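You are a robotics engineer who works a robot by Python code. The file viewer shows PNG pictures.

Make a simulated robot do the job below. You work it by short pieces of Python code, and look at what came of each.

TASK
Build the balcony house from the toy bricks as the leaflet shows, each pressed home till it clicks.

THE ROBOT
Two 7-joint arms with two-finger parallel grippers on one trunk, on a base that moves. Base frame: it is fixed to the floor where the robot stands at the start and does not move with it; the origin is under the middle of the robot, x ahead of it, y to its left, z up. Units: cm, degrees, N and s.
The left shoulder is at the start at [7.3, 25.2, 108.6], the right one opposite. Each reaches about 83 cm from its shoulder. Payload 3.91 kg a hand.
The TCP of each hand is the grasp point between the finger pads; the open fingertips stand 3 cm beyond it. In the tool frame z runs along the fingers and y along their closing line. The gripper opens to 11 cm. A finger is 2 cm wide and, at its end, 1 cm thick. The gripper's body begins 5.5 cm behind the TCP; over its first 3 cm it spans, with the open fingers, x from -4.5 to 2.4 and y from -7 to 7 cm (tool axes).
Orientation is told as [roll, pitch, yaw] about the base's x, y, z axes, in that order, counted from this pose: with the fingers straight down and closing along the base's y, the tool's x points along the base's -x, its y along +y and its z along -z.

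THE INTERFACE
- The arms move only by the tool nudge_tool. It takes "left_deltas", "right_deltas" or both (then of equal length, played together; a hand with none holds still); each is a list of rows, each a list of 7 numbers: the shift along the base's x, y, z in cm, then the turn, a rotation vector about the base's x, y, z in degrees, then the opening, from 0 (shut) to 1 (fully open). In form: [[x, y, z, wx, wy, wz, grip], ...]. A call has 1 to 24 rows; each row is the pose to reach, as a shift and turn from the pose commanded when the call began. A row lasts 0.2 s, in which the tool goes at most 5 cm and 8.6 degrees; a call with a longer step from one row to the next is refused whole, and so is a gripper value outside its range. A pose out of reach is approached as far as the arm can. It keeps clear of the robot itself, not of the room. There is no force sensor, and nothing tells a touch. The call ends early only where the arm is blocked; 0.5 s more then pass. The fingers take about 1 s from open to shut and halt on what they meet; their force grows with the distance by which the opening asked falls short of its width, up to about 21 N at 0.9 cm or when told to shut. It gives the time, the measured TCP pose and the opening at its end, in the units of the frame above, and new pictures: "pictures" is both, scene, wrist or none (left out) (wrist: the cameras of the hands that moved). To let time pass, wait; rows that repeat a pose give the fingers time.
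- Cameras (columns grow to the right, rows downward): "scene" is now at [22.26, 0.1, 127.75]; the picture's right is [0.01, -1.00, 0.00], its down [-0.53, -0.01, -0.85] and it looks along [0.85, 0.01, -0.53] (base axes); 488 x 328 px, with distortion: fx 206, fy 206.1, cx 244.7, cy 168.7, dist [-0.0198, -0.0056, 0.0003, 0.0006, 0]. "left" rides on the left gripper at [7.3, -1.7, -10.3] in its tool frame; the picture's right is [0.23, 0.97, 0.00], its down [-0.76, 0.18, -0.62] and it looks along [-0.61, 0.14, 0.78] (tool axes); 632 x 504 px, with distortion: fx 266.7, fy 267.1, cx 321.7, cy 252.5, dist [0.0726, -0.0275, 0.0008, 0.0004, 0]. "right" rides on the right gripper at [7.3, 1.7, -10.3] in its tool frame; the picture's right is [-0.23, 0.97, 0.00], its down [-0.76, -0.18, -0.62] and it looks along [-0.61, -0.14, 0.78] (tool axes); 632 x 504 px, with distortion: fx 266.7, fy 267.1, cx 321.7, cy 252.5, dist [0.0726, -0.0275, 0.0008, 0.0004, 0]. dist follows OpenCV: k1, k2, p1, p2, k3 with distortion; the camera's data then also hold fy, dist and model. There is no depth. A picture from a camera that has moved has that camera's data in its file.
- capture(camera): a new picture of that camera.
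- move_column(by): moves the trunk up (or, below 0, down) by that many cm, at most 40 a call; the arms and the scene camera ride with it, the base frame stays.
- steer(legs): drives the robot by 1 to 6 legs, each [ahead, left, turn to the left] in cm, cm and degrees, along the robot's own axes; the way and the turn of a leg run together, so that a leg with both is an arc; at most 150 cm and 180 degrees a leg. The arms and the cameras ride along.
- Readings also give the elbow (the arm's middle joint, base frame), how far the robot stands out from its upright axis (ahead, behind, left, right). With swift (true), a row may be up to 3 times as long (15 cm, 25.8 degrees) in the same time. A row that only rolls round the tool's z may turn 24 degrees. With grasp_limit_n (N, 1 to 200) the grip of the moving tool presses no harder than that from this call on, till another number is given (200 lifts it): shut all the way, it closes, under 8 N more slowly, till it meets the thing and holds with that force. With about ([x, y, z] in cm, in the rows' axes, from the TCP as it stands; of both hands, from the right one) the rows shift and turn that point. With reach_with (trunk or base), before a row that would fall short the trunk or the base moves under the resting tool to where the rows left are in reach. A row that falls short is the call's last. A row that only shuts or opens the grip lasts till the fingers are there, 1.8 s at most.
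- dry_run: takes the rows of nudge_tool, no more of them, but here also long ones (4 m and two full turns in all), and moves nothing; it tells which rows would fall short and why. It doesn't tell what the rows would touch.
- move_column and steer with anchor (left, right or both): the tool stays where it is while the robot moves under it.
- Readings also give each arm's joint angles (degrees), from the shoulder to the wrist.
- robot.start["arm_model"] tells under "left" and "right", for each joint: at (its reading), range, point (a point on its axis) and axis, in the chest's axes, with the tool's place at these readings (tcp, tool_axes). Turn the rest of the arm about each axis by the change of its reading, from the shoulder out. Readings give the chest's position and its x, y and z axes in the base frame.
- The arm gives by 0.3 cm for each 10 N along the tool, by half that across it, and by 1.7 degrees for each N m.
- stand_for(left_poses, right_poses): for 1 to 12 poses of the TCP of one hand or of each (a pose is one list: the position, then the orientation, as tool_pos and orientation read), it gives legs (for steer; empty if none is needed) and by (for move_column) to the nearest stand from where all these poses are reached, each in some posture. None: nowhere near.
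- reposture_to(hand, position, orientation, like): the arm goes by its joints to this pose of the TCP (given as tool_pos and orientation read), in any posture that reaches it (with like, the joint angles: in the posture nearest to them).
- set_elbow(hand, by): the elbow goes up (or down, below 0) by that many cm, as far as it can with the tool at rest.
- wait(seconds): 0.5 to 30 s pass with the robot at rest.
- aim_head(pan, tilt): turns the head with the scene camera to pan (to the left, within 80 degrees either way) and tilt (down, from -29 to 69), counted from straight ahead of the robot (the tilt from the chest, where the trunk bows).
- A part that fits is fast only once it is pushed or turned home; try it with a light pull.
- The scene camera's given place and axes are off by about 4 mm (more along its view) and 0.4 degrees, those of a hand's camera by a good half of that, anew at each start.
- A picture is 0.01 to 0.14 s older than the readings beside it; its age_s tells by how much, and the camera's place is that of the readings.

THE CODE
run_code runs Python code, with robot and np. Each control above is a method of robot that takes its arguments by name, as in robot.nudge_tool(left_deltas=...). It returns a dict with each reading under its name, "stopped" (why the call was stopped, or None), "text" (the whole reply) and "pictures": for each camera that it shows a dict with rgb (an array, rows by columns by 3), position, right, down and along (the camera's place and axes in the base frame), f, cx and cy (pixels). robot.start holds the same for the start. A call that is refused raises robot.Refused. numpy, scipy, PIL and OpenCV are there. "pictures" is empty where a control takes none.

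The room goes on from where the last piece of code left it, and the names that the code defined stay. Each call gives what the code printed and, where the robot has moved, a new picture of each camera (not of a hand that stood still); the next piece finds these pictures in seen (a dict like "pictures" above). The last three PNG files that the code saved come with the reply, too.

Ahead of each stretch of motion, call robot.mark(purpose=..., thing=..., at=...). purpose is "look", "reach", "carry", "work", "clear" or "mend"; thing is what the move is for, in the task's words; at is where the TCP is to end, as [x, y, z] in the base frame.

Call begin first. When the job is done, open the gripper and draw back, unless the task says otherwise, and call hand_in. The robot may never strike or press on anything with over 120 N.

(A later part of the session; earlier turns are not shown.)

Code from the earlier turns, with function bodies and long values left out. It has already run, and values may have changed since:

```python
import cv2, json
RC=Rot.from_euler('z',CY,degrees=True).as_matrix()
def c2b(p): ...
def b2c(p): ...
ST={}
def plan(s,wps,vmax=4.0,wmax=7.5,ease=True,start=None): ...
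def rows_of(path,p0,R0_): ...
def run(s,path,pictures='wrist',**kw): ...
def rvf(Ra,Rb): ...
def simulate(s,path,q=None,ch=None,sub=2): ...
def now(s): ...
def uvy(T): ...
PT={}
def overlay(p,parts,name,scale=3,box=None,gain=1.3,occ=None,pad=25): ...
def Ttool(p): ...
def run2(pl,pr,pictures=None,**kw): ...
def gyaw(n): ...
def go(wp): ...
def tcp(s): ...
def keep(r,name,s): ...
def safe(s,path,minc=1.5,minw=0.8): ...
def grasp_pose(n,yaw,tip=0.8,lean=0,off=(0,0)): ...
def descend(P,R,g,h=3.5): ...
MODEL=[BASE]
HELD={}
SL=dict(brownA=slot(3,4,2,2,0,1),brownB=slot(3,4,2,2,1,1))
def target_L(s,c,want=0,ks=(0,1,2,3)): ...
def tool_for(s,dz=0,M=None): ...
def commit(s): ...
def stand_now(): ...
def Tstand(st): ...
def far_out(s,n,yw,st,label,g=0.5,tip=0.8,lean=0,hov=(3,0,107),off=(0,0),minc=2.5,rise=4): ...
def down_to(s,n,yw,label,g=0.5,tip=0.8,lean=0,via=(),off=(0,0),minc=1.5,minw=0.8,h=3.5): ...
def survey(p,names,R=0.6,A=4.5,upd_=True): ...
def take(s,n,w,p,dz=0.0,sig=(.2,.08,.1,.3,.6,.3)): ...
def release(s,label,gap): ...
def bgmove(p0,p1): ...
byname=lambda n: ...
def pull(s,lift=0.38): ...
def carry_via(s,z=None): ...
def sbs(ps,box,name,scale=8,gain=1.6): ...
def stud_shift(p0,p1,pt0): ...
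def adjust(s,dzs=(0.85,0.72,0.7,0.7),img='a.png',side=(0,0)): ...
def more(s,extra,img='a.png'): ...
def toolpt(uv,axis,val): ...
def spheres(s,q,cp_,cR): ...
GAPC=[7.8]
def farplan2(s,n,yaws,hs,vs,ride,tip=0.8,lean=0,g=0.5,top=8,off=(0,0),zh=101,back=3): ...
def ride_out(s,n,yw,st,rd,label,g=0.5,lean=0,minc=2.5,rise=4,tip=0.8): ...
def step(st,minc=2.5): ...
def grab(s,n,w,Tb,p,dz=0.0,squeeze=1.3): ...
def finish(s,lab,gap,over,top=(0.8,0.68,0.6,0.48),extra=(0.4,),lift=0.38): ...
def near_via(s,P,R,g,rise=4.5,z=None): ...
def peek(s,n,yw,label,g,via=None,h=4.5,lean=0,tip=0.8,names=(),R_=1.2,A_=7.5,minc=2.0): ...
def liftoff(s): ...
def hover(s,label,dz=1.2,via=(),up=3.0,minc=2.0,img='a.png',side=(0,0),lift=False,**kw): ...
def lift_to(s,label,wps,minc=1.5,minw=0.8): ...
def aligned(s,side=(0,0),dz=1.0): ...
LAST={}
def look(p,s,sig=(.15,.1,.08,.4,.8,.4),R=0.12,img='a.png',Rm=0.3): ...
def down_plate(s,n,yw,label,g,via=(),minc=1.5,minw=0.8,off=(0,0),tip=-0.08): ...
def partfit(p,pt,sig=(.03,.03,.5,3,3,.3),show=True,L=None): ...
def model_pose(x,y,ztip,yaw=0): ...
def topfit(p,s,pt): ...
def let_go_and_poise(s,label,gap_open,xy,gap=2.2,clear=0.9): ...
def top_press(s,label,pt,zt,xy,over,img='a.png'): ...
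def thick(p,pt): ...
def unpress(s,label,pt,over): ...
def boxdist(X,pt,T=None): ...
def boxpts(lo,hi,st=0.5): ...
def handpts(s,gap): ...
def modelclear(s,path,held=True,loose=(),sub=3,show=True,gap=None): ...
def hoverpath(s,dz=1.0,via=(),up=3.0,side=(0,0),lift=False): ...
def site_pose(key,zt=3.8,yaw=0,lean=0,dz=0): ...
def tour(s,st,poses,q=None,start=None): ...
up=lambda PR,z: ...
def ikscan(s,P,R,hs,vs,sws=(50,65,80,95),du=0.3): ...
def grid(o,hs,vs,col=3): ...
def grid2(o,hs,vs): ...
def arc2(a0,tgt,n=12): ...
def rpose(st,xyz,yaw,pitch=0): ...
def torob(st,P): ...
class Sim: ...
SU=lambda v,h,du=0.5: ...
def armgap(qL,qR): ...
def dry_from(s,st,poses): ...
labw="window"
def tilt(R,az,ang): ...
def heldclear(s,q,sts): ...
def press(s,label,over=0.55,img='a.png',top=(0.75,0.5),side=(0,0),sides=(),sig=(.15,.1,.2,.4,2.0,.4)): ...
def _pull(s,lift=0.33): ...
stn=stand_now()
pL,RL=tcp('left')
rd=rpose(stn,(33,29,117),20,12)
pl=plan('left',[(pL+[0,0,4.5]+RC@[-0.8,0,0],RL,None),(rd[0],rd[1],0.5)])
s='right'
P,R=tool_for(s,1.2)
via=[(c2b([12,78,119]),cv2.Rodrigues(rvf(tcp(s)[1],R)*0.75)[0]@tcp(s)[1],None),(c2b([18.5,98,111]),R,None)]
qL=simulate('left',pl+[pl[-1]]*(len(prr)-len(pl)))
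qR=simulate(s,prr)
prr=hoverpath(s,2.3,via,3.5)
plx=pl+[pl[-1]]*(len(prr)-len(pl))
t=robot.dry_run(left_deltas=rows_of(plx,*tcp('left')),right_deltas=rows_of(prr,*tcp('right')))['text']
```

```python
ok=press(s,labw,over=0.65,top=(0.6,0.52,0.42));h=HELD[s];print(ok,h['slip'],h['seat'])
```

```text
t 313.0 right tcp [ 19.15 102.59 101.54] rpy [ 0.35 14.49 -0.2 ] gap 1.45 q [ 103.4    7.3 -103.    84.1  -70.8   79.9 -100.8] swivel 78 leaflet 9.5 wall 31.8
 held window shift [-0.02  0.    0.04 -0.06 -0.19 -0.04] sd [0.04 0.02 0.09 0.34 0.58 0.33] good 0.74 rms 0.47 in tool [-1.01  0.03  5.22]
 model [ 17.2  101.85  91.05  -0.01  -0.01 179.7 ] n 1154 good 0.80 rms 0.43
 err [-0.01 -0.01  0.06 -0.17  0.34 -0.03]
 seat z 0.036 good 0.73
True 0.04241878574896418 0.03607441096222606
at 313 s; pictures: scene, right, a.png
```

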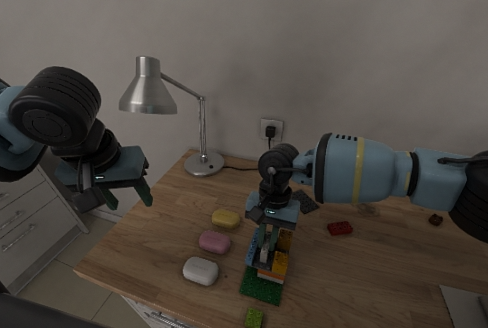

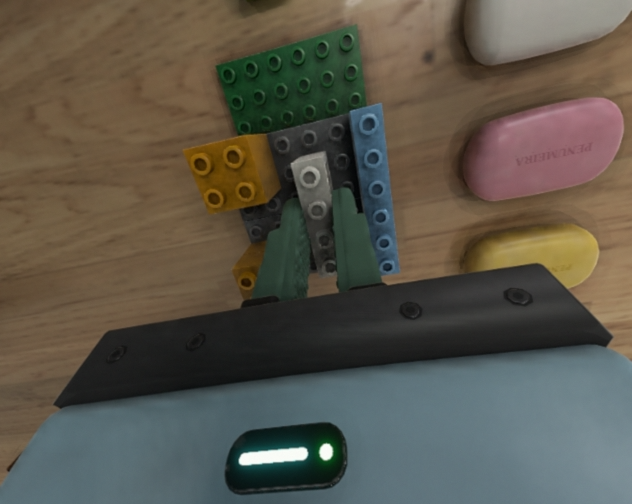

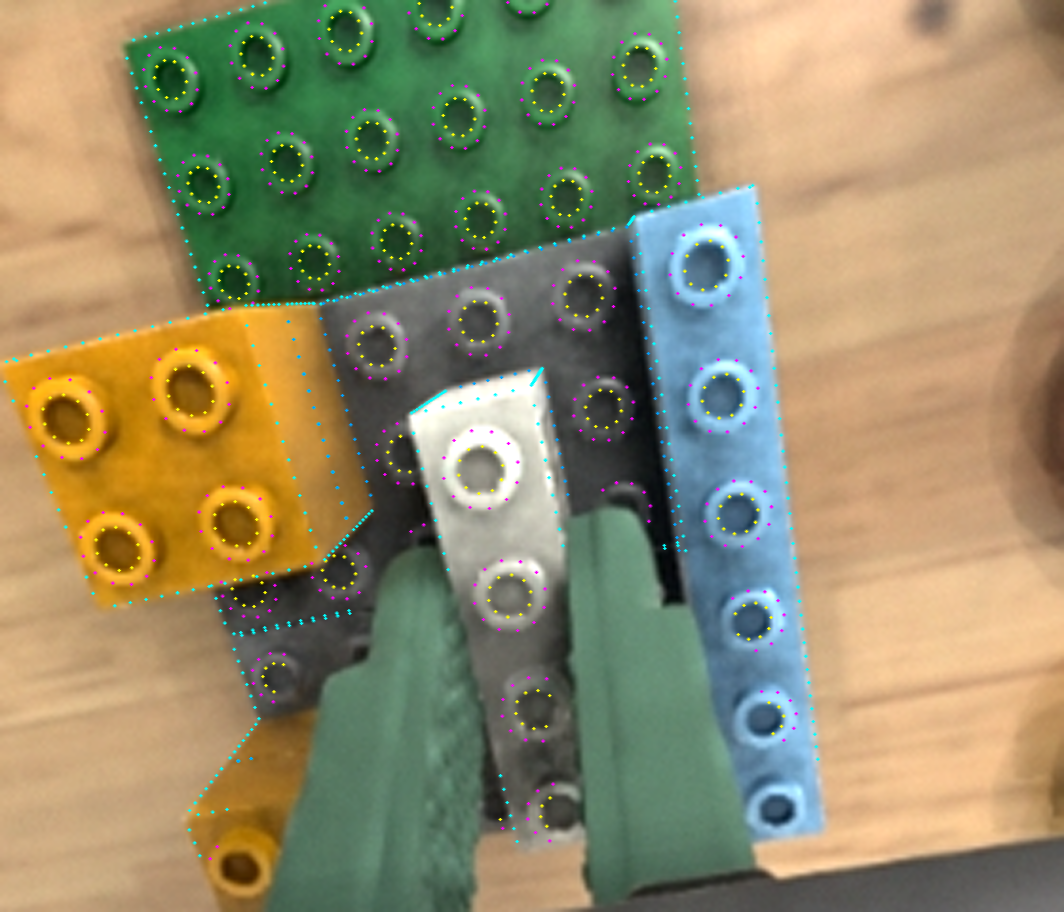

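```python
if pull(s,0.38): release(s,labw,2.5);now(s)
else: print('pull not ok')
```

```text
pull: hand rose 0.31, model shift in camera [-0.   -0.02 -0.   -0.17  0.    0.01] good 0.79; seat z 0.022 good 0.70
 background says the hand rose 0.31
t 314.8 right tcp [ 19.31 102.48 101.47] rpy [ 0.  14.6 -0.3] gap 2.47 q [ 103.4    7.2 -103.    84.2  -70.9   80.1 -100.6] swivel 78 leaflet 9.4 wall 31.9
at 315 s; pictures: scene, right
```

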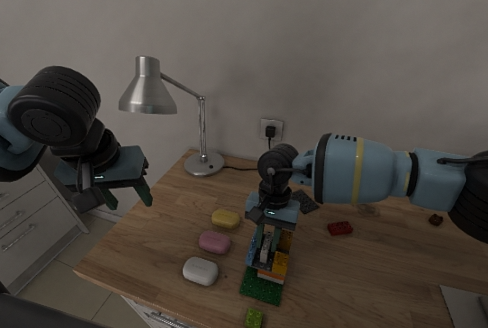

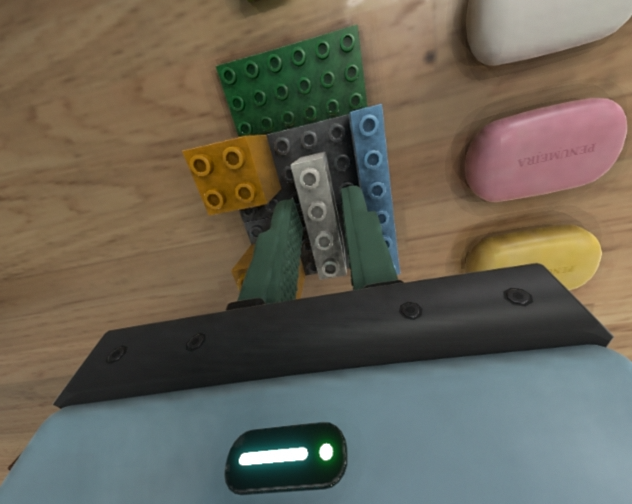

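```python
stn=stand_now();p0,R0_=tcp(s);P,R=rpose(stn,(27.5,-44.5,128),-90,0);R=tilt(R,stn[2]+35,24);PARKR=(torob(stn,P),Tstand(stn)[:3,:3].T@R)
pa=plan(s,[(p0+[0,0,1.6],R0_,None),(p0+[0,0,4.0]+RC@[0.3,0,0],R0_,None),(c2b([13,80,118]),cv2.Rodrigues(rvf(R0_,R)*0.4)[0]@R0_,0.6),(P,R,0.6)])
o=modelclear(s,pa);GAPC[0]=7
if o[:,0].min()>0.2 and safe(s,pa,5):
    robot.mark(purpose="clear",thing=labw,at=list(map(float,P)))
    run(s,pa,pictures=None);now(s)
    s='left';n='dark';lab="dark 4x6 plate";st=(-20.6,68,-22);wp=[(-22,82,-8),st];GAPC[0]=11
    S=Sim();c=S.walk(wp);g=grasp_pose(n,gyaw(n)+90,0);S.move('left',[(g[0]+RC@[-4,-1,10],g[1]),g]);g2=site_pose('dark',3.0);S.move('left',[up(g,8),up(g2,3),g2])
    if c[0]>5:
        robot.mark(purpose="reach",thing=lab,at=list(map(float,g[0])))
        r=go(wp);print(r['stopped']);now(s)
```

```text
model clearance fingers [ 0.3  1.6  5.1  7.4  9.2 11.  13.5 16.4 19.7 23.4 27.3 31.3 35.4 39.6 43.9 46.8] 
  body 6.3 held 
rows 16 leaflet 8.5 (row 13) wall 31.7 margin [29. 31. 45. 13. 95.  9. 72.] end q [141.  97. -86. 120. -66. 106. -58.] swivel 123
t 318.5 right tcp [ 11.53  54.38 127.85] rpy [ 20.   13.7 -81.8] gap 6.66 q [135.8  96.8 -80.2 120.2 -65.6 106.  -57.8] swivel 122 leaflet 10.0 wall 45.4
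           walk left clear 12.4 wall 38.3 vmin 75 | right clear 11.8 wall 43.9 vmin 7 | legs 5.4
           left rows 11 clear 14.7 (row 4, end 17.6) wall 11.2 margin 11(j4) swivel 83 [ 86.  59. -92.  71.  88. -75.  78.]
           left rows 12 clear 14.5 (row 4, end 19.0) wall 11.2 margin 10(j4) swivel 85 [ 93. 102. -93. 134.  85. -84.  54.]
t 322.2 stand [-20.86  68.04] -21.9
None
t 322.2 left tcp [ 20.77  82.36 116.83] rpy [  0.  -12.3  -2. ] gap 5.49 q [ 111.4   67.4  -78.5  135.6   95.9 -101.7   88. ] swivel 96 leaflet 14.7 wall 37.9
at 322 s; pictures: scene, right, left
```

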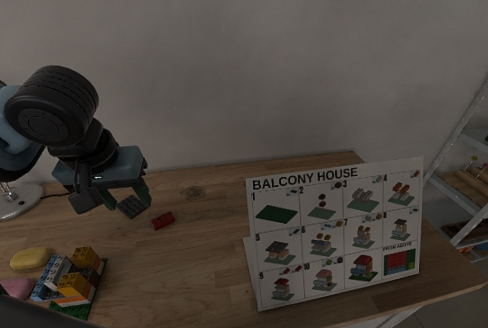

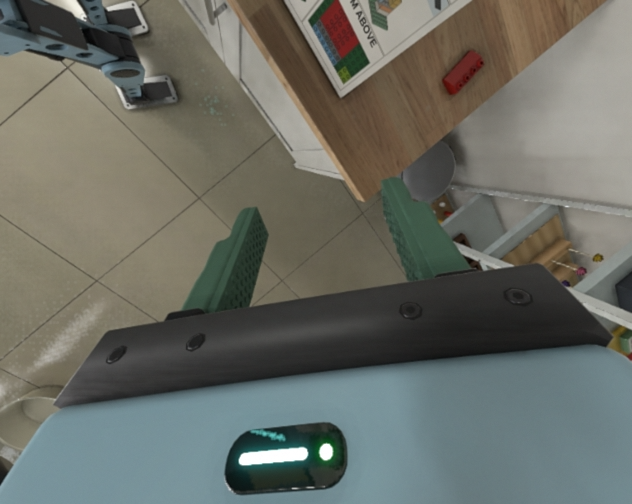

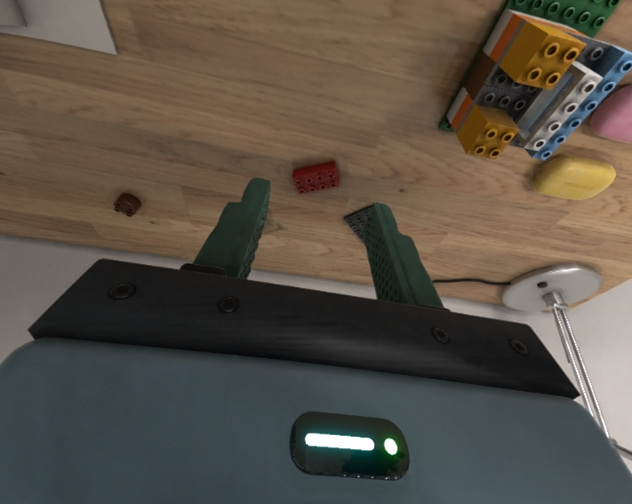

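```python
yw=gyaw(n)+90;g=grasp_pose(n,yw,0)
p=down_plate(s,n,yw,lab,0.8,via=[(g[0]+RC@[-4,-1.5,10],g[1],0.8)])
if p is not None: overlay(p,[dict(PT[n],T=p['Tb'])],'a.png',4,None,1.9,pad=50)
```

```text
rows 15 leaflet 14.7 (row 4) wall 11.2 margin [60. 74. 56. 11. 69. 14. 85.] end q [ 87.  60. -91.  72.  87. -76.  78.] swivel 83
t 325.2 left tcp [43.97 94.74 94.14] rpy [ 0.   0.1 43.8] gap 8.78 q [ 86.5  60.  -89.7  71.9  87.  -76.7  78.2] swivel 84 leaflet 17.3 wall 11.1
 pre dark [ 43.8   94.82  90.99 -46.13] was [ 43.88  94.71 -45.93] good 0.91 in tool [-0.07  0.18  3.11]
at 325 s; pictures: scene, left, a.png
```

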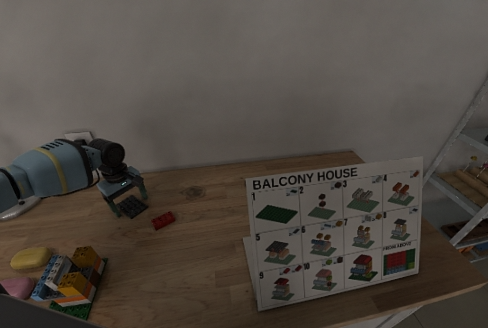

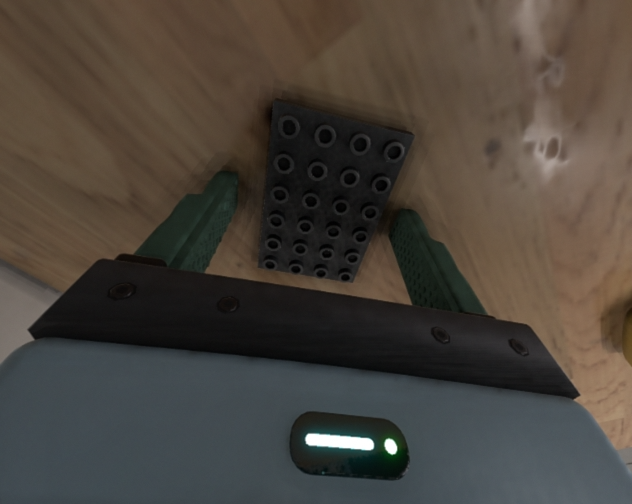

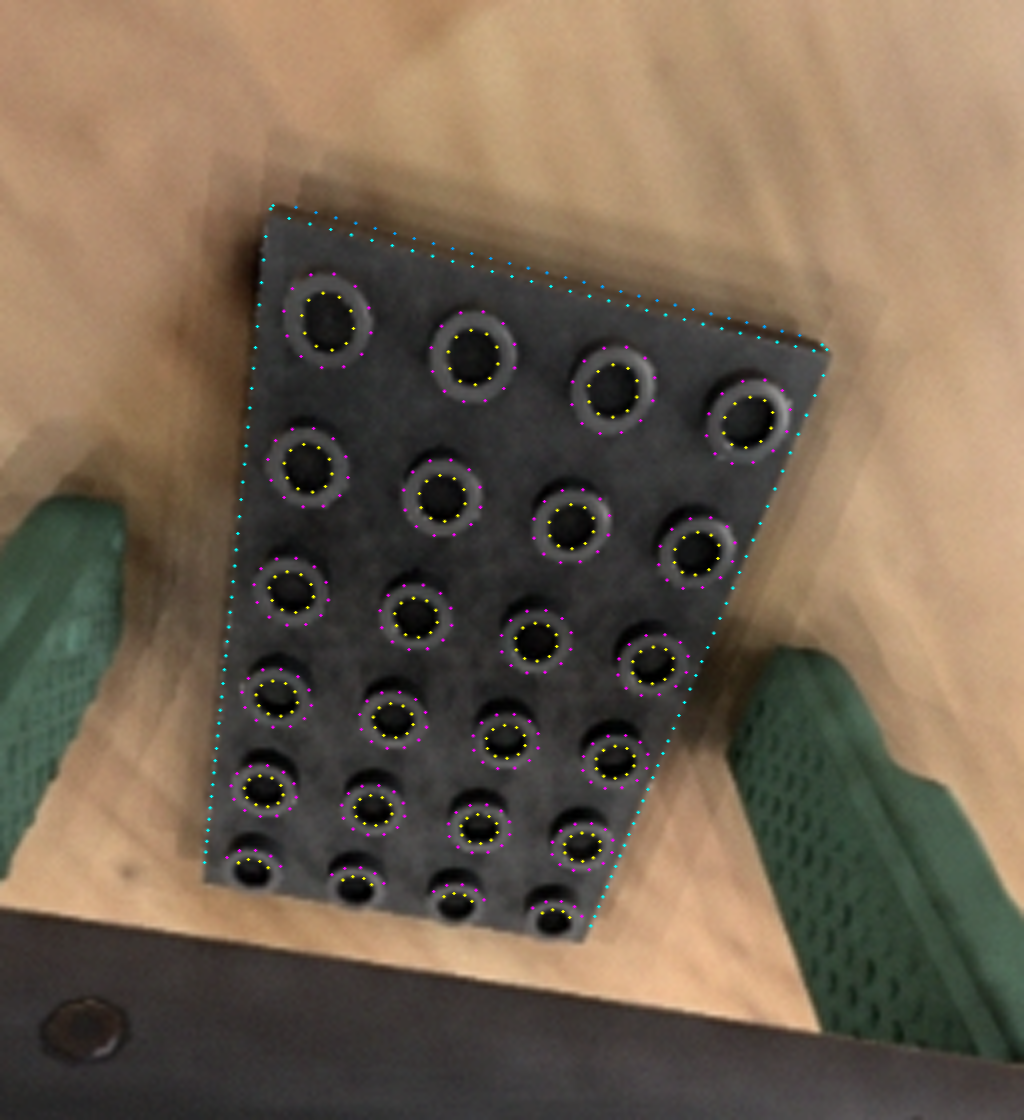

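```python
for k in('pre_grayA','pre_grayB'):
    q_=byname(k);print(k,(inv(Ttool(q_))@q_['Tb'])[:3,3],uvy(Ttool(q_))[2])
pg=take(s,n,6.37,p);HELD[s]['L']=target_L(s,SL['dark'],0,ks=(1,3))
p0,R0_=tcp(s);P,R=tool_for(s,1.0);print(b2c(P))
via=[(p0+[0,0,4.5],None,None),(np.r_[(p0+(P-p0)*0.45)[:2],105.8],cv2.Rodrigues(rvf(R0_,R)*0.7)[0]@R0_,None)]
o=modelclear(s,hoverpath(s,1.0,via,2.0,lift=True),loose=('red',))
if o[:,2].min()>0.4 and o[:,0].min()>0.5 and abs(ST[s+'_finger_gap']-6.3)<0.25: p=hover(s,lab,1.0,via,2.0,lift=True,sig=(.1,.1,.3,.6,1.5,.5));print(aligned(s))
```

```text
pre_grayA [ 0.11 -0.12  3.04] 94.04861138848689
pre_grayB [ 0.01 -0.01  3.05] 93.96951174405704
 gap 6.29
 held dark shift [ 0.    0.01  0.02 -0.04  0.06 -0.03] sd [0.01 0.01 0.03 0.25 0.29 0.12] good 0.93 rms 0.30 in tool [-0.07  0.01  3.1 ]
[ 18.62 100.15 104.04]
 model clearance fingers [10.8 10.8 10.9 11.2 10.6 10.1  9.2  6.5  3.8  2.7  2.6  2.7  1.5  1.1  0.8  0.7  0.7] 
  body 8.8 held [6.9 6.9 6.9 7.1 7.7 8.  6.1 3.4 2.4 2.5 2.5 2.6 1.4 1.  0.7 0.6 0.6]
rows 17 leaflet 14.3 (row 6) wall 11.1 margin [73. 44. 57.  9. 73. 24. 93.] end q [ 95. 103. -89. 135.  88. -86.  54.] swivel 87
t 329.9 left tcp [ 18.66 100.28 104.06] rpy [ 0.  -0.3 -0.2] gap 6.29 q [ 93.1 103.8 -86.9 135.4  87.8 -85.3  53.7] swivel 86 leaflet 19.1 wall 37.6
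 held dark shift [ 0.01  0.   -0.01 -0.09 -0.11 -0.04] sd [0.01 0.01 0.03 0.35 0.35 0.12] good 0.92 rms 0.36 in tool [-0.08  0.01  3.11]
 model [ 17.34 101.78  90.99   0.    -0.05 179.67] n 873 good 0.85 rms 0.41
 err [ 0.19 -0.04  0.95  0.12  0.51  0.14]
True
at 330 s; pictures: scene, left, a.png
```

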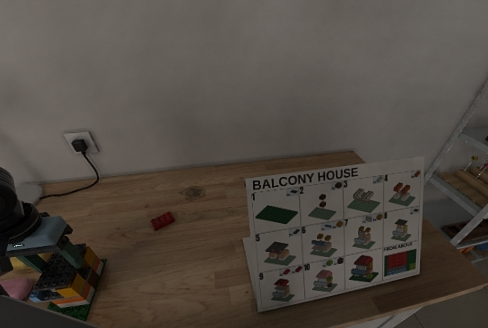

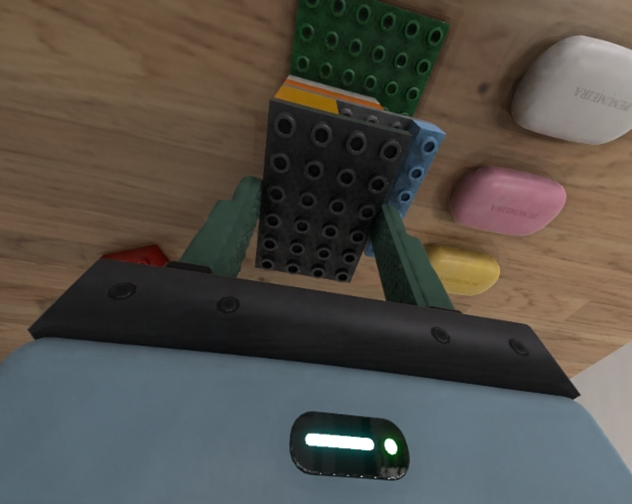

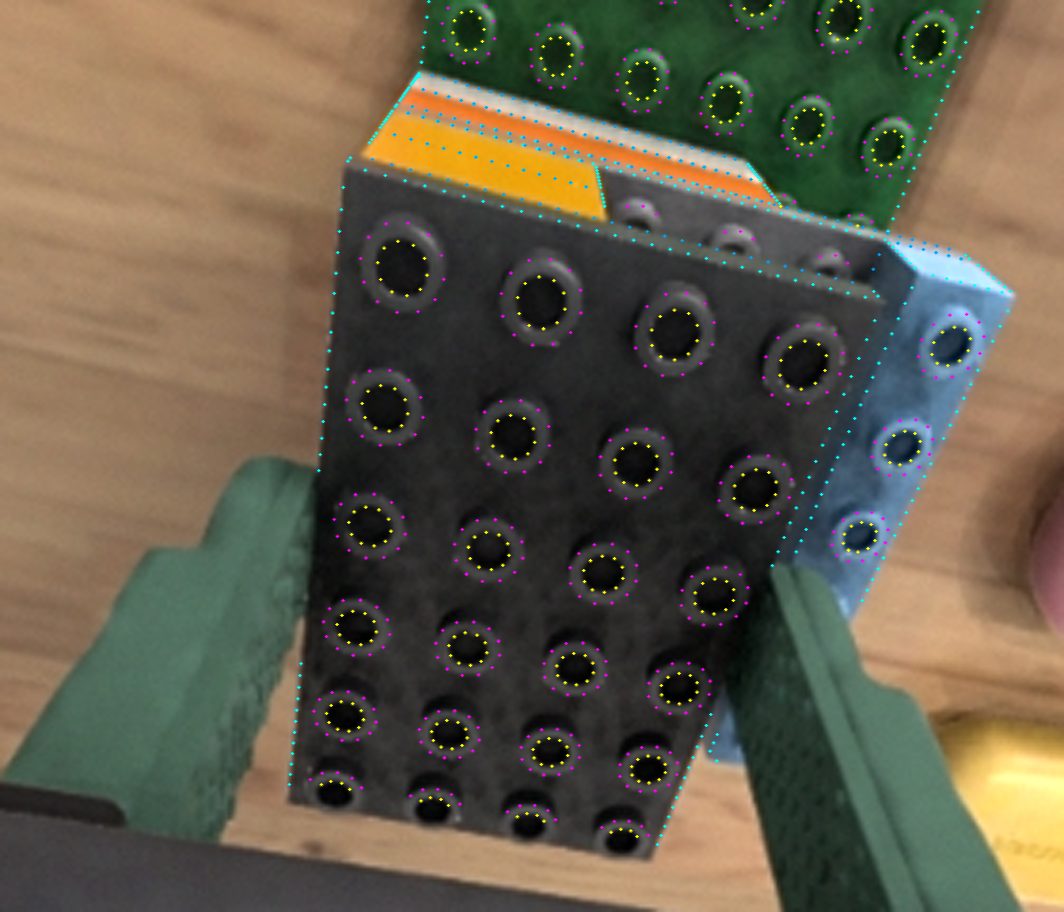

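```python
e=adjust(s,dzs=(0.85,0.72,0.7,0.7),img=None)
if np.abs(e[:2]).max()<0.12:
    ok=press(s,lab,over=0.2,top=(0.6,0.5,0.4));h=HELD[s];print(ok,h['slip'],h['seat'])
```

```text
t 330.8 left tcp [ 18.68 100.14 103.63] rpy [ 0.13  0.28 -0.08] gap 6.29 q [ 92.8 103.2 -87.1 134.8  87.8 -85.3  53.6] swivel 86 leaflet 18.9 wall 37.3
 held dark shift [-0.   -0.    0.   -0.02  0.02 -0.01] sd [0.01 0.01 0.03 0.29 0.32 0.12] good 0.91 rms 0.36 in tool [-0.08  0.01  3.11]
 model [ 17.23 101.72  90.91   0.    -0.06 179.65] n 874 good 0.83 rms 0.43
 err [ 0.09 -0.04  0.66  0.02 -0.1   0.18]
t 332.3 left tcp [ 18.85 100.12 103.26] rpy [ 0.12  0.04 -0.02] gap 6.29 q [ 92.1 102.8 -87.5 134.4  87.1 -84.5  53.8] swivel 86 leaflet 19.0 wall 37.2
 held dark shift [-0.01  0.    0.01  0.    0.05 -0.02] sd [0.02 0.01 0.03 0.29 0.35 0.12] good 0.88 rms 0.39 in tool [-0.07  0.01  3.1 ]
 model [ 17.3  101.74  90.91   0.    -0.05 179.99] n 864 good 0.83 rms 0.42
 err [-0.02  0.01  0.3   0.02  0.08 -0.1 ]
 seat z 0.320 good 0.87
False 0.009437973975877867 0.3197273897364394
at 332 s; pictures: scene, left, a.png
```

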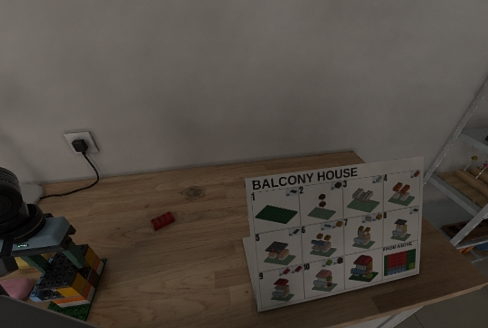

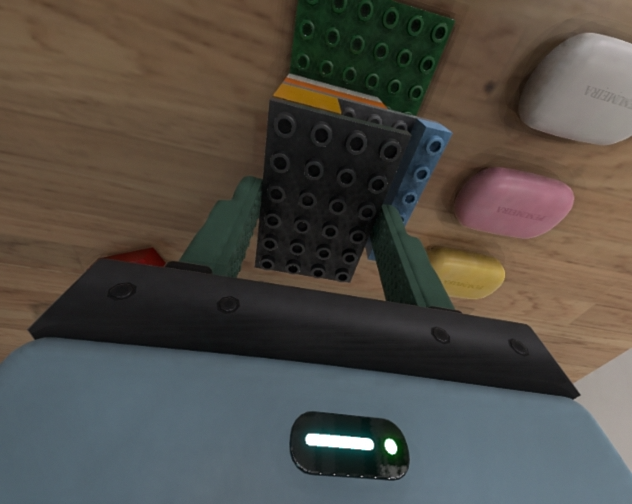

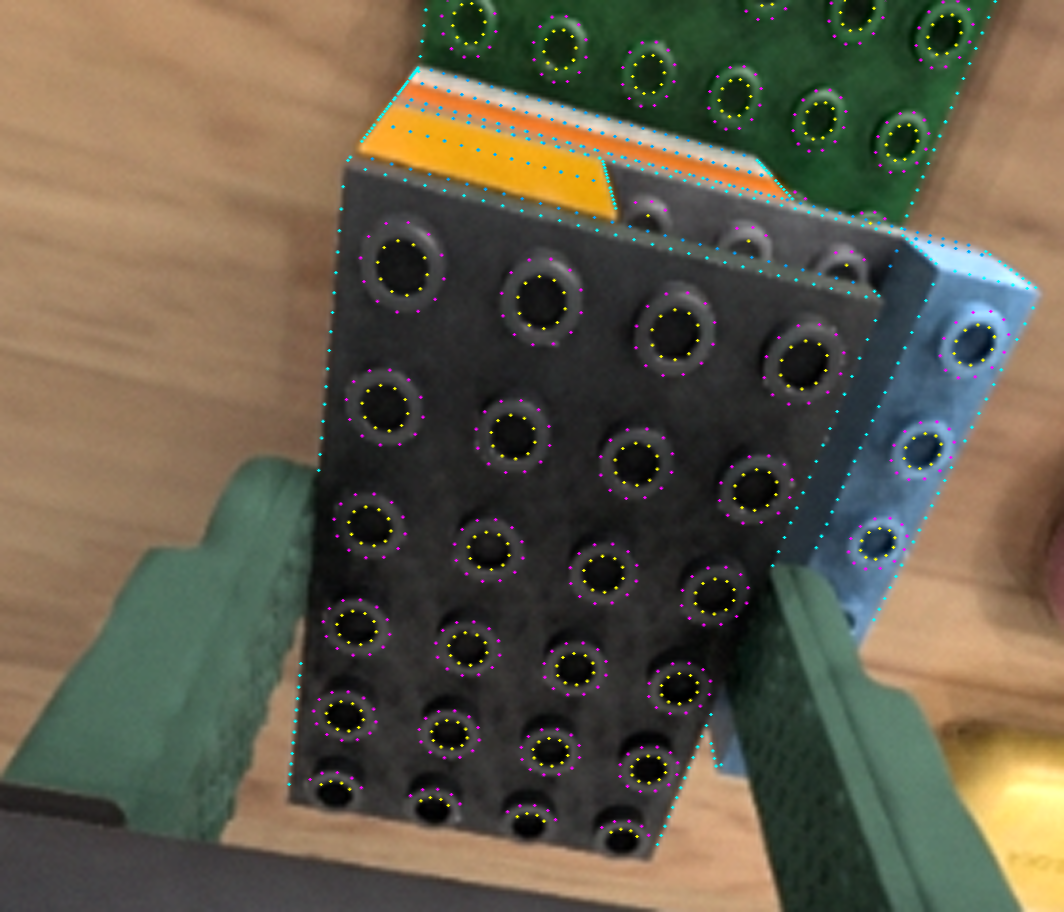

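```python
XY=(4.0,4.03)
PEND,zt,p,i,tip=let_go_and_poise(s,lab,7.6,XY,gap=3.8)
overlay(p,MODEL+[dict(PEND,T=i['T'])],'a.png',3.8,(180,20,460,280),1.7)
```

```text
t 335.6 left tcp [ 19.   100.27 104.94] rpy [0.1 0.1 0. ] gap 3.77 q [ 98.  102.4 -90.7 134.2  88.5 -88.1  53.7] swivel 88 leaflet 19.1 wall 37.3
 model [ 17.38 101.79  91.01 179.73] good 0.82 tips at stud x,y [4.05 3.99] height 10.98
 part dark offset [-0.    0.01  0.33 -0.21  0.18 -0.09] sd [0.03 0.65 0.33] n 507 good 0.86
at 336 s; pictures: scene, left, a.png
```

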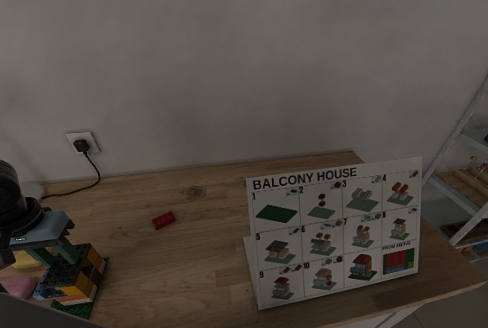

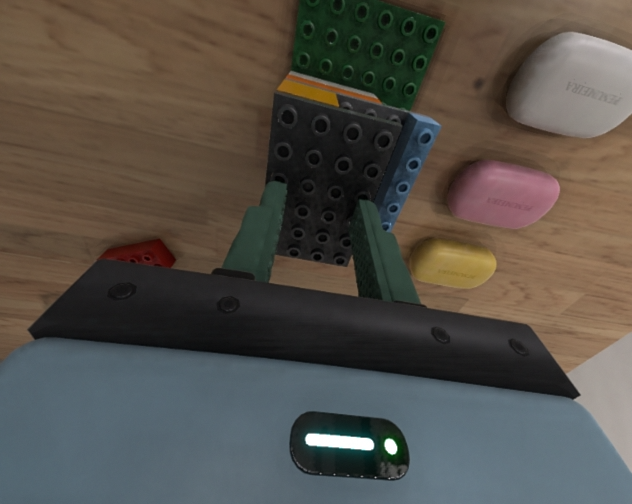

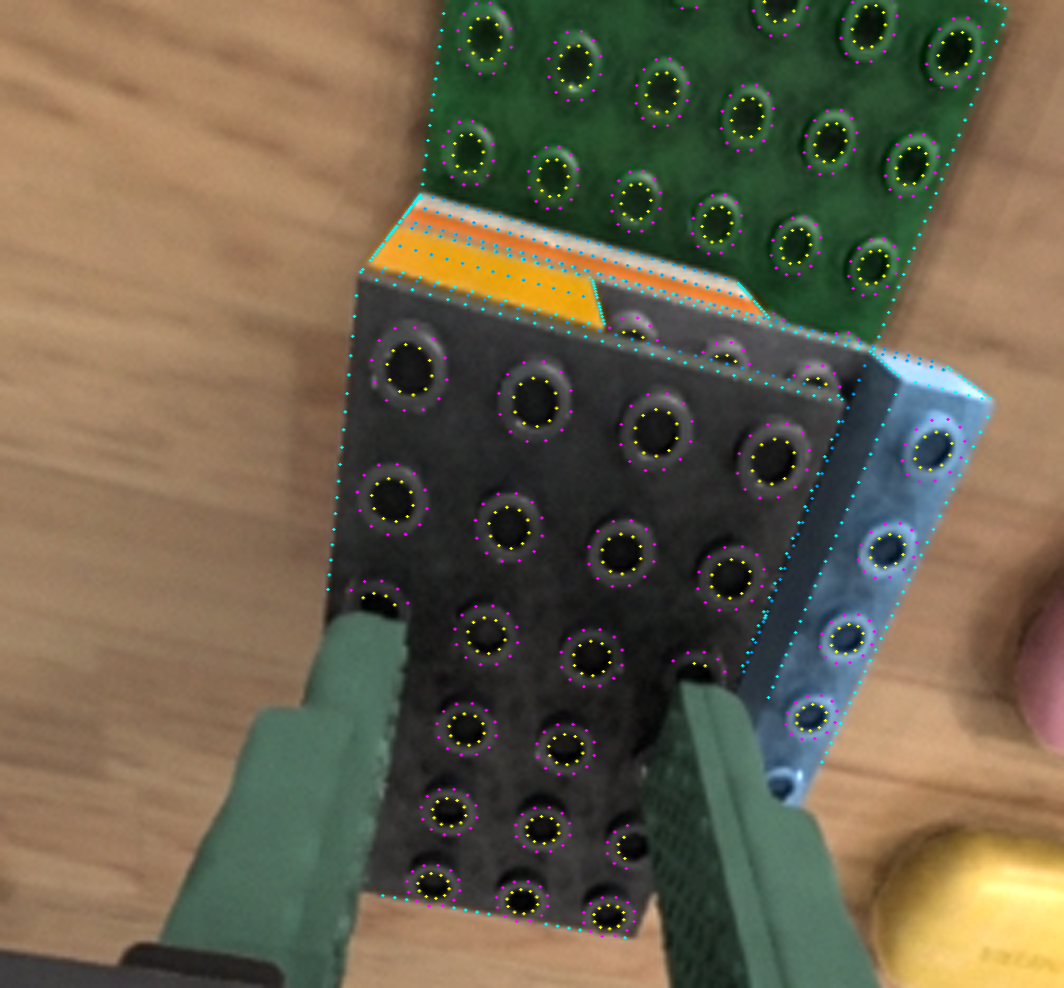

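```python
i,tip=top_press(s,lab,PEND,zt,XY,1.95);print(i['x'],tip,zt)
```

```text
t 337.7 left tcp [ 18.94  99.94 104.02] rpy [ 0.2 -0.4  0. ] gap 3.77 q [ 96.2 101.9 -91.4 133.6  86.9 -85.8  53.7] swivel 87 leaflet 19.1 wall 37.3
 model [ 17.32 101.72  90.96 179.68] good 0.82 tips at stud x,y [3.98 4.1 ] height 10.05
 part dark offset [-0.01  0.01 -0.02 -0.37 -0.   -0.01] sd [0.03 0.64 0.32] n 490 good 0.87
 force ~66 N
[-0.01  0.01 -0.02 -0.37 -0.   -0.01] [-1.62  1.76 10.05] 10.03503528991967
at 338 s; pictures: scene, right, left, a.png
```

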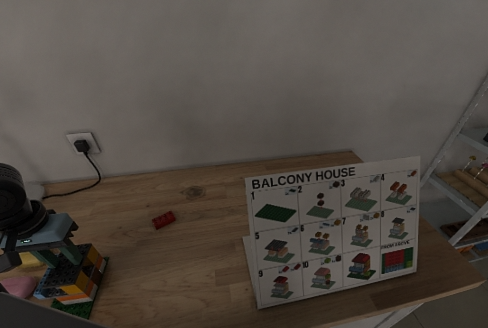

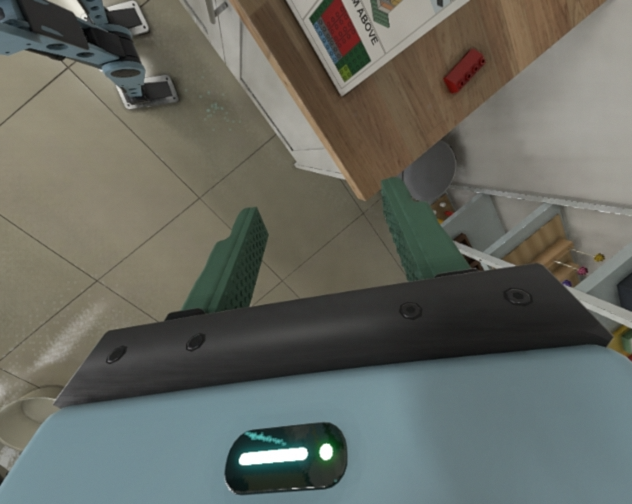

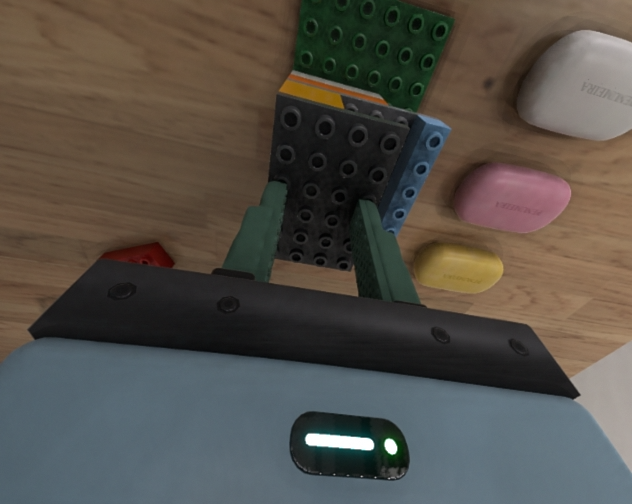

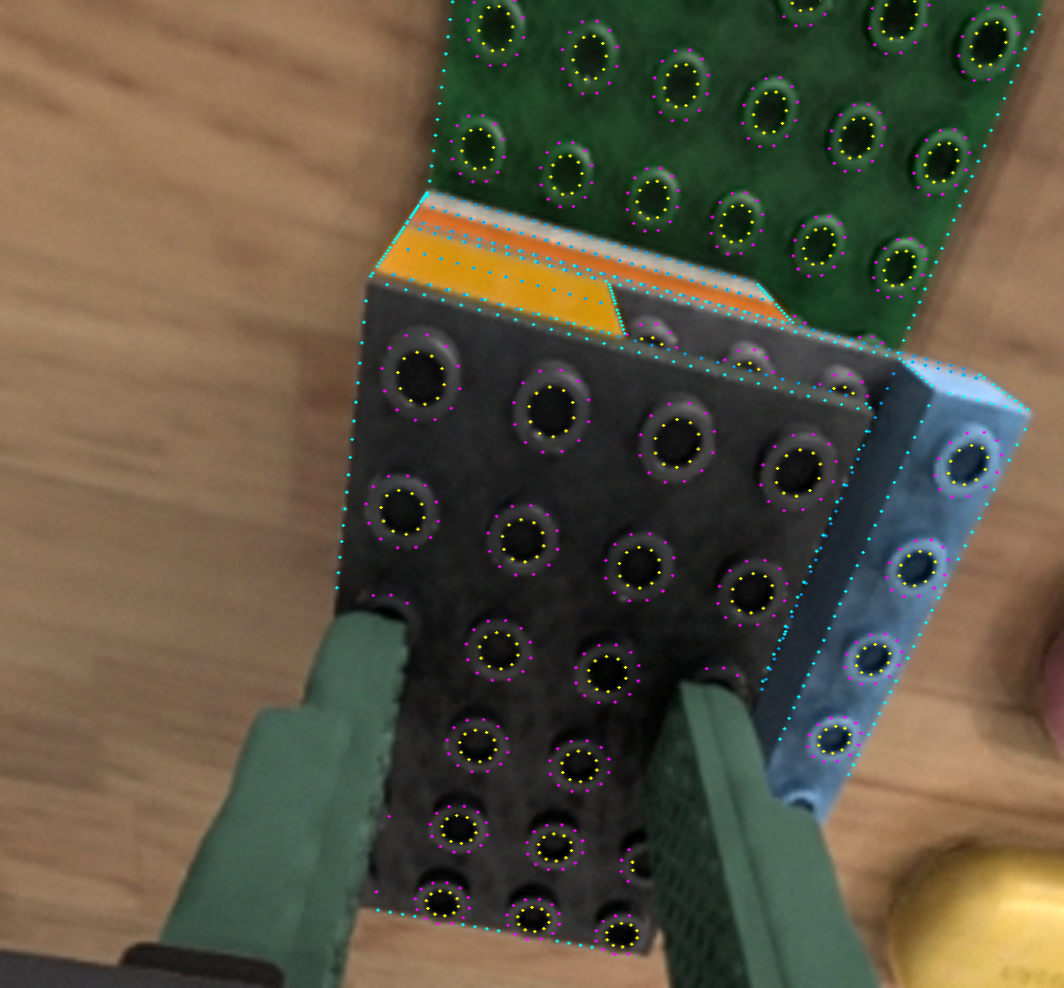

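```python
i=unpress(s,lab,PEND,1.95)
if abs(i['x'][2])<0.09:
    n='red';lab="red 2x4 brick";yw=gyaw(n)
    P,R=grasp_pose(n,yw,0.5);p0,R0_=tcp(s)
    via=[(p0+[0,0,1.2],None,None),(np.r_[(p0+(P-p0)*0.55)[:2],105.0],cv2.Rodrigues(rvf(R0_,R)*0.6)[0]@R0_,0.8)]
    o=modelclear(s,plan(s,via+descend(P,R,0.8,4.0)))
    if o[:,0].min()>0.6:
        p=down_to(s,n,yw,lab,0.8,0.5,via=via,h=4.0)
        if p is not None: overlay(p,[dict(PT[n],T=p['Tb'])],'a.png',4,None,1.6,pad=50)
```

```text
model [ 17.29 101.76  90.97 179.81] good 0.85 tips at stud x,y [3.97 3.96] height 10.61
 part dark offset [-0.01 -0.   -0.01 -0.36 -0.04 -0.05] sd [0.03 0.63 0.33] n 513 good 0.87
 model clearance fingers [ 1.   1.6  1.4  1.3  2.8  5.6  8.9 10.6 10.4] 
  body 9.2 held 
rows 9 leaflet 14.5 (row 3) wall 20.4 margin [73. 45. 54. 10. 74. 26. 84.] end q [ 88.  58. -93.  96.  82. -77.  88.] swivel 85
t 340.8 left tcp [35.16 83.24 94.56] rpy [-0.2  0.  26.1] gap 8.74 q [ 87.   58.2 -90.7  96.6  81.5 -78.5  87.5] swivel 87 leaflet 18.1 wall 20.4
 pre red [35.1  83.22 90.96 26.01] was [35.21 83.24 26.43] good 0.86 in tool [-0.    0.11  3.66]
at 341 s; pictures: scene, right, left, a.png
```

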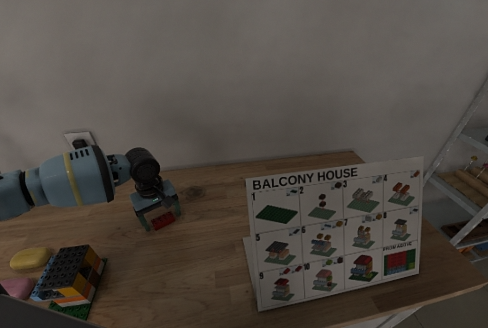

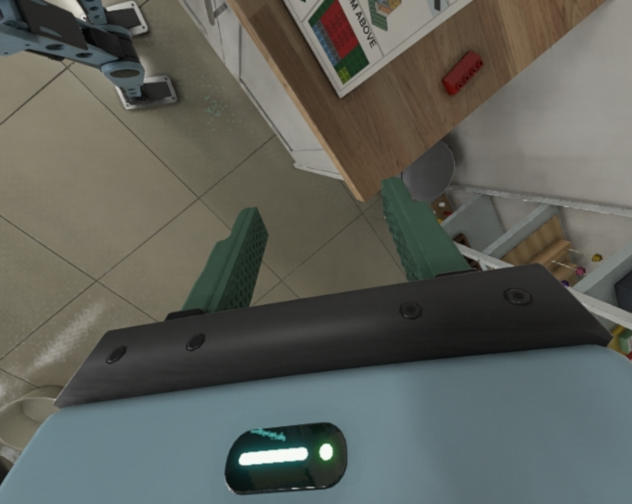

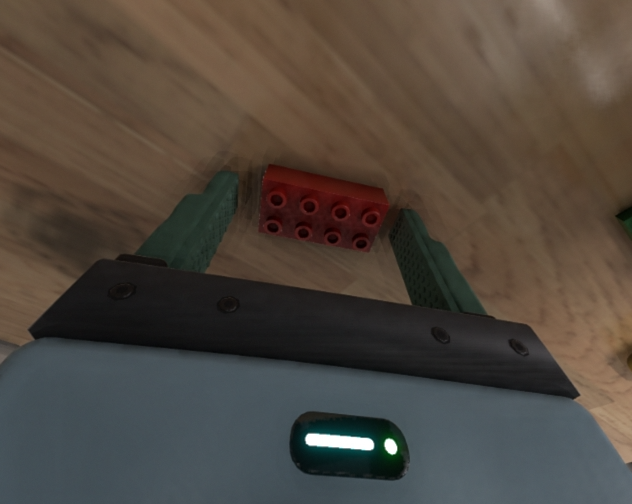

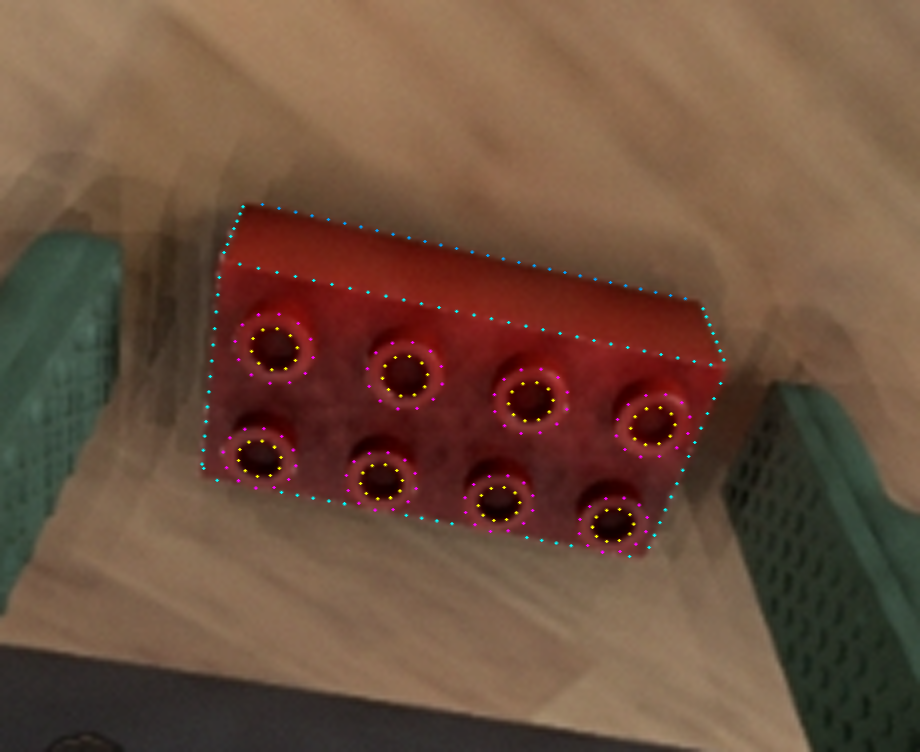

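```python
pg=take(s,n,6.37,p);HELD[s]['L']=target_L(s,SL['red'],0,ks=(0,2))
p0,R0_=tcp(s);P,R=tool_for(s,1.0);print(b2c(P))
via=[(p0+[0,0,5],None,None),(np.r_[(p0+(P-p0)*0.45)[:2],106.6],cv2.Rodrigues(rvf(R0_,R)*0.7)[0]@R0_,None)]
o=modelclear(s,hoverpath(s,1.0,via,2.0,lift=True))
if o[:,2].min()>0.4 and o[:,0].min()>0.5 and abs(ST[s+'_finger_gap']-6.3)<0.25:
    p=hover(s,lab,1.0,via,2.0,lift=True);print(aligned(s))
```

```text
gap 6.26
 held red shift [ 0.1   0.   -0.04  0.03 -0.06 -0.07] sd [0.03 0.01 0.05 0.27 0.45 0.23] good 0.84 rms 0.40 in tool [-0.1  0.   3.7]
[ 18.78 100.15 105.28]
 model clearance fingers [11.7 11.8 12.  11.9  9.2  6.5  4.2  2.9  3.   3.2  3.3  2.1  1.7  1.4  1.3  1.3] 
  body 9.8 held [13.6 13.6 13.6 13.7 10.8  7.5  4.2  2.2  2.3  2.5  2.6  1.4  1.   0.7  0.6  0.6]
rows 16 leaflet 14.4 (row 6) wall 20.6 margin [72. 44. 56.  9. 71. 23. 84.] end q [ 96. 103. -87. 135.  90. -88.  53.] swivel 89
t 345.2 left tcp [ 18.81 100.15 105.24] rpy [0.1 0.4 0. ] gap 6.26 q [ 98.4 102.5 -90.  134.1  89.4 -88.7  53.7] swivel 89 leaflet 19.0 wall 37.1
 held red shift [ 0.    0.01 -0.01  0.03  0.09  0.  ] sd [0.03 0.01 0.05 0.27 0.45 0.23] good 0.82 rms 0.39 in tool [-0.1   0.02  3.71]
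 model [ 17.25 101.84  90.98  -0.04  -0.08 179.64] n 1305 good 0.81 rms 0.41
 err [-0.03  0.08  0.91 -0.09 -0.34  0.28]
True
at 345 s; pictures: scene, left, a.png
```

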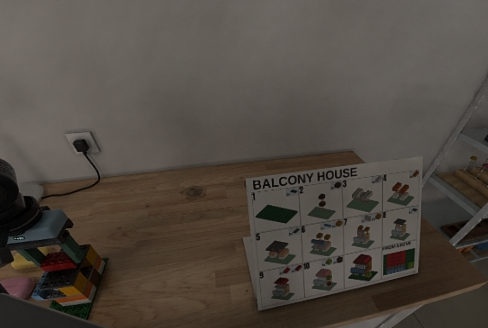

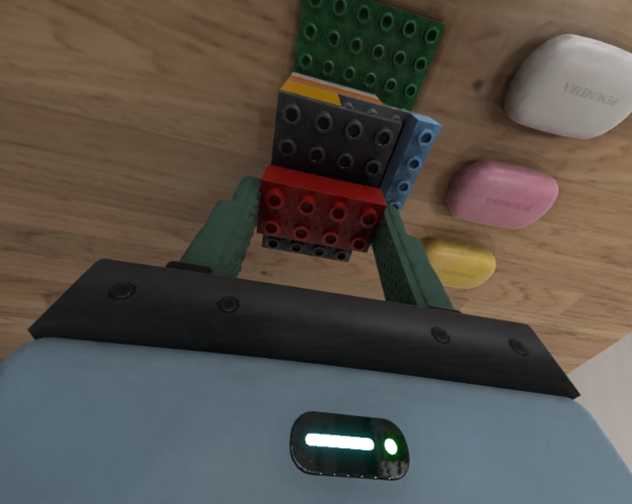

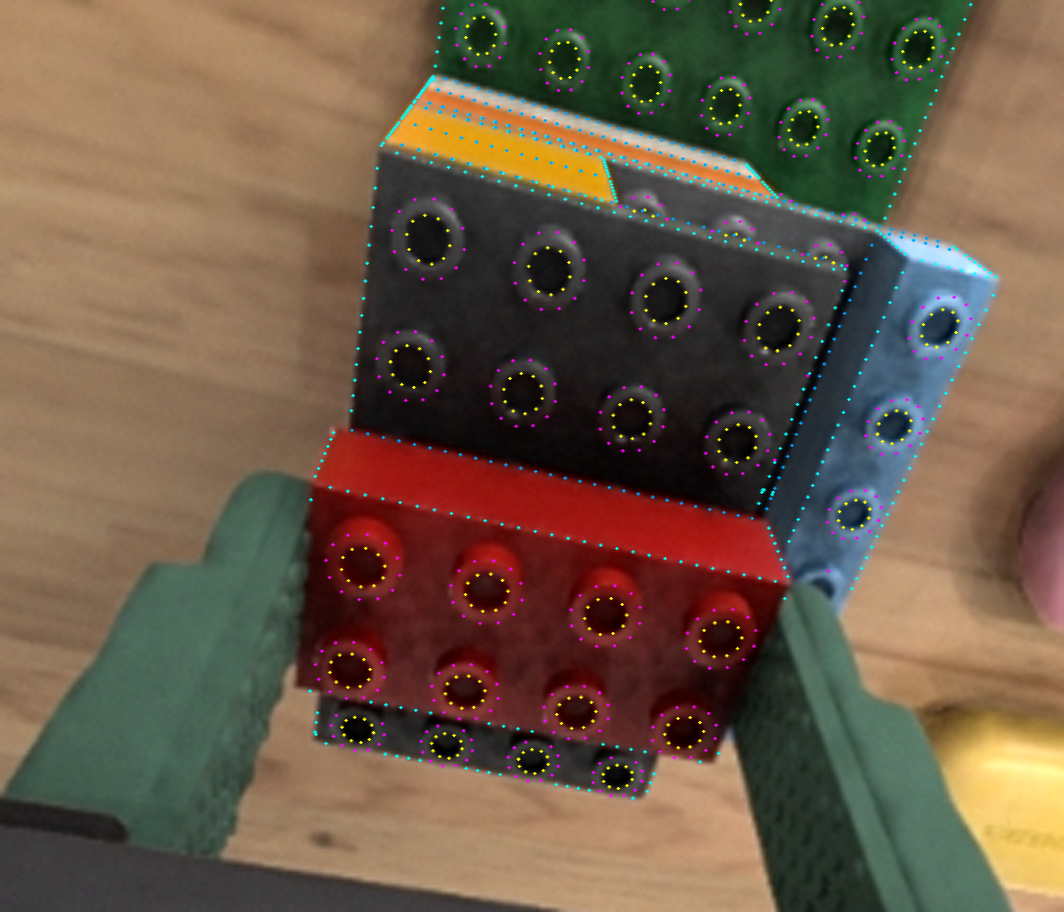

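```python
ok=finish(s,lab,8.4,1.15,top=(0.75,0.62,0.52,0.42),extra=(0.3,))
```

```text
t 347.5 left tcp [ 18.76 100.17 104.19] rpy [-0.09 -0.66  0.04] gap 6.28 q [ 96.7 103.  -91.2 134.4  87.  -85.9  53.5] swivel 87 leaflet 19.2 wall 37.6
 held red shift [0.02 0.   0.05 0.03 0.67 0.04] sd [0.03 0.01 0.05 0.35 0.64 0.27] good 0.84 rms 0.40 in tool [-0.1   0.02  3.65]
 model [  17.25  101.78   90.98   -0.     -0.07 -179.95] n 1291 good 0.85 rms 0.40
 err [-0.04 -0.   -0.03  0.    0.02 -0.03]
 seat z 0.026 good 0.80
 slip 0.05
 pull: hand rose 0.35, model shift in camera [-0.03  0.01  0.04  0.06  0.1  -0.  ] good 0.84; seat z 0.026 good 0.84
 background says the hand rose 0.36
t 349.3 left tcp [ 19.02 100.26 104.31] rpy [-0.2 -0.3  0.1] gap 8.36 q [ 96.4 102.9 -90.6 134.3  87.6 -86.1  53.5] swivel 87 leaflet 19.0 wall 37.3
at 349 s; pictures: scene, left, a.png
```

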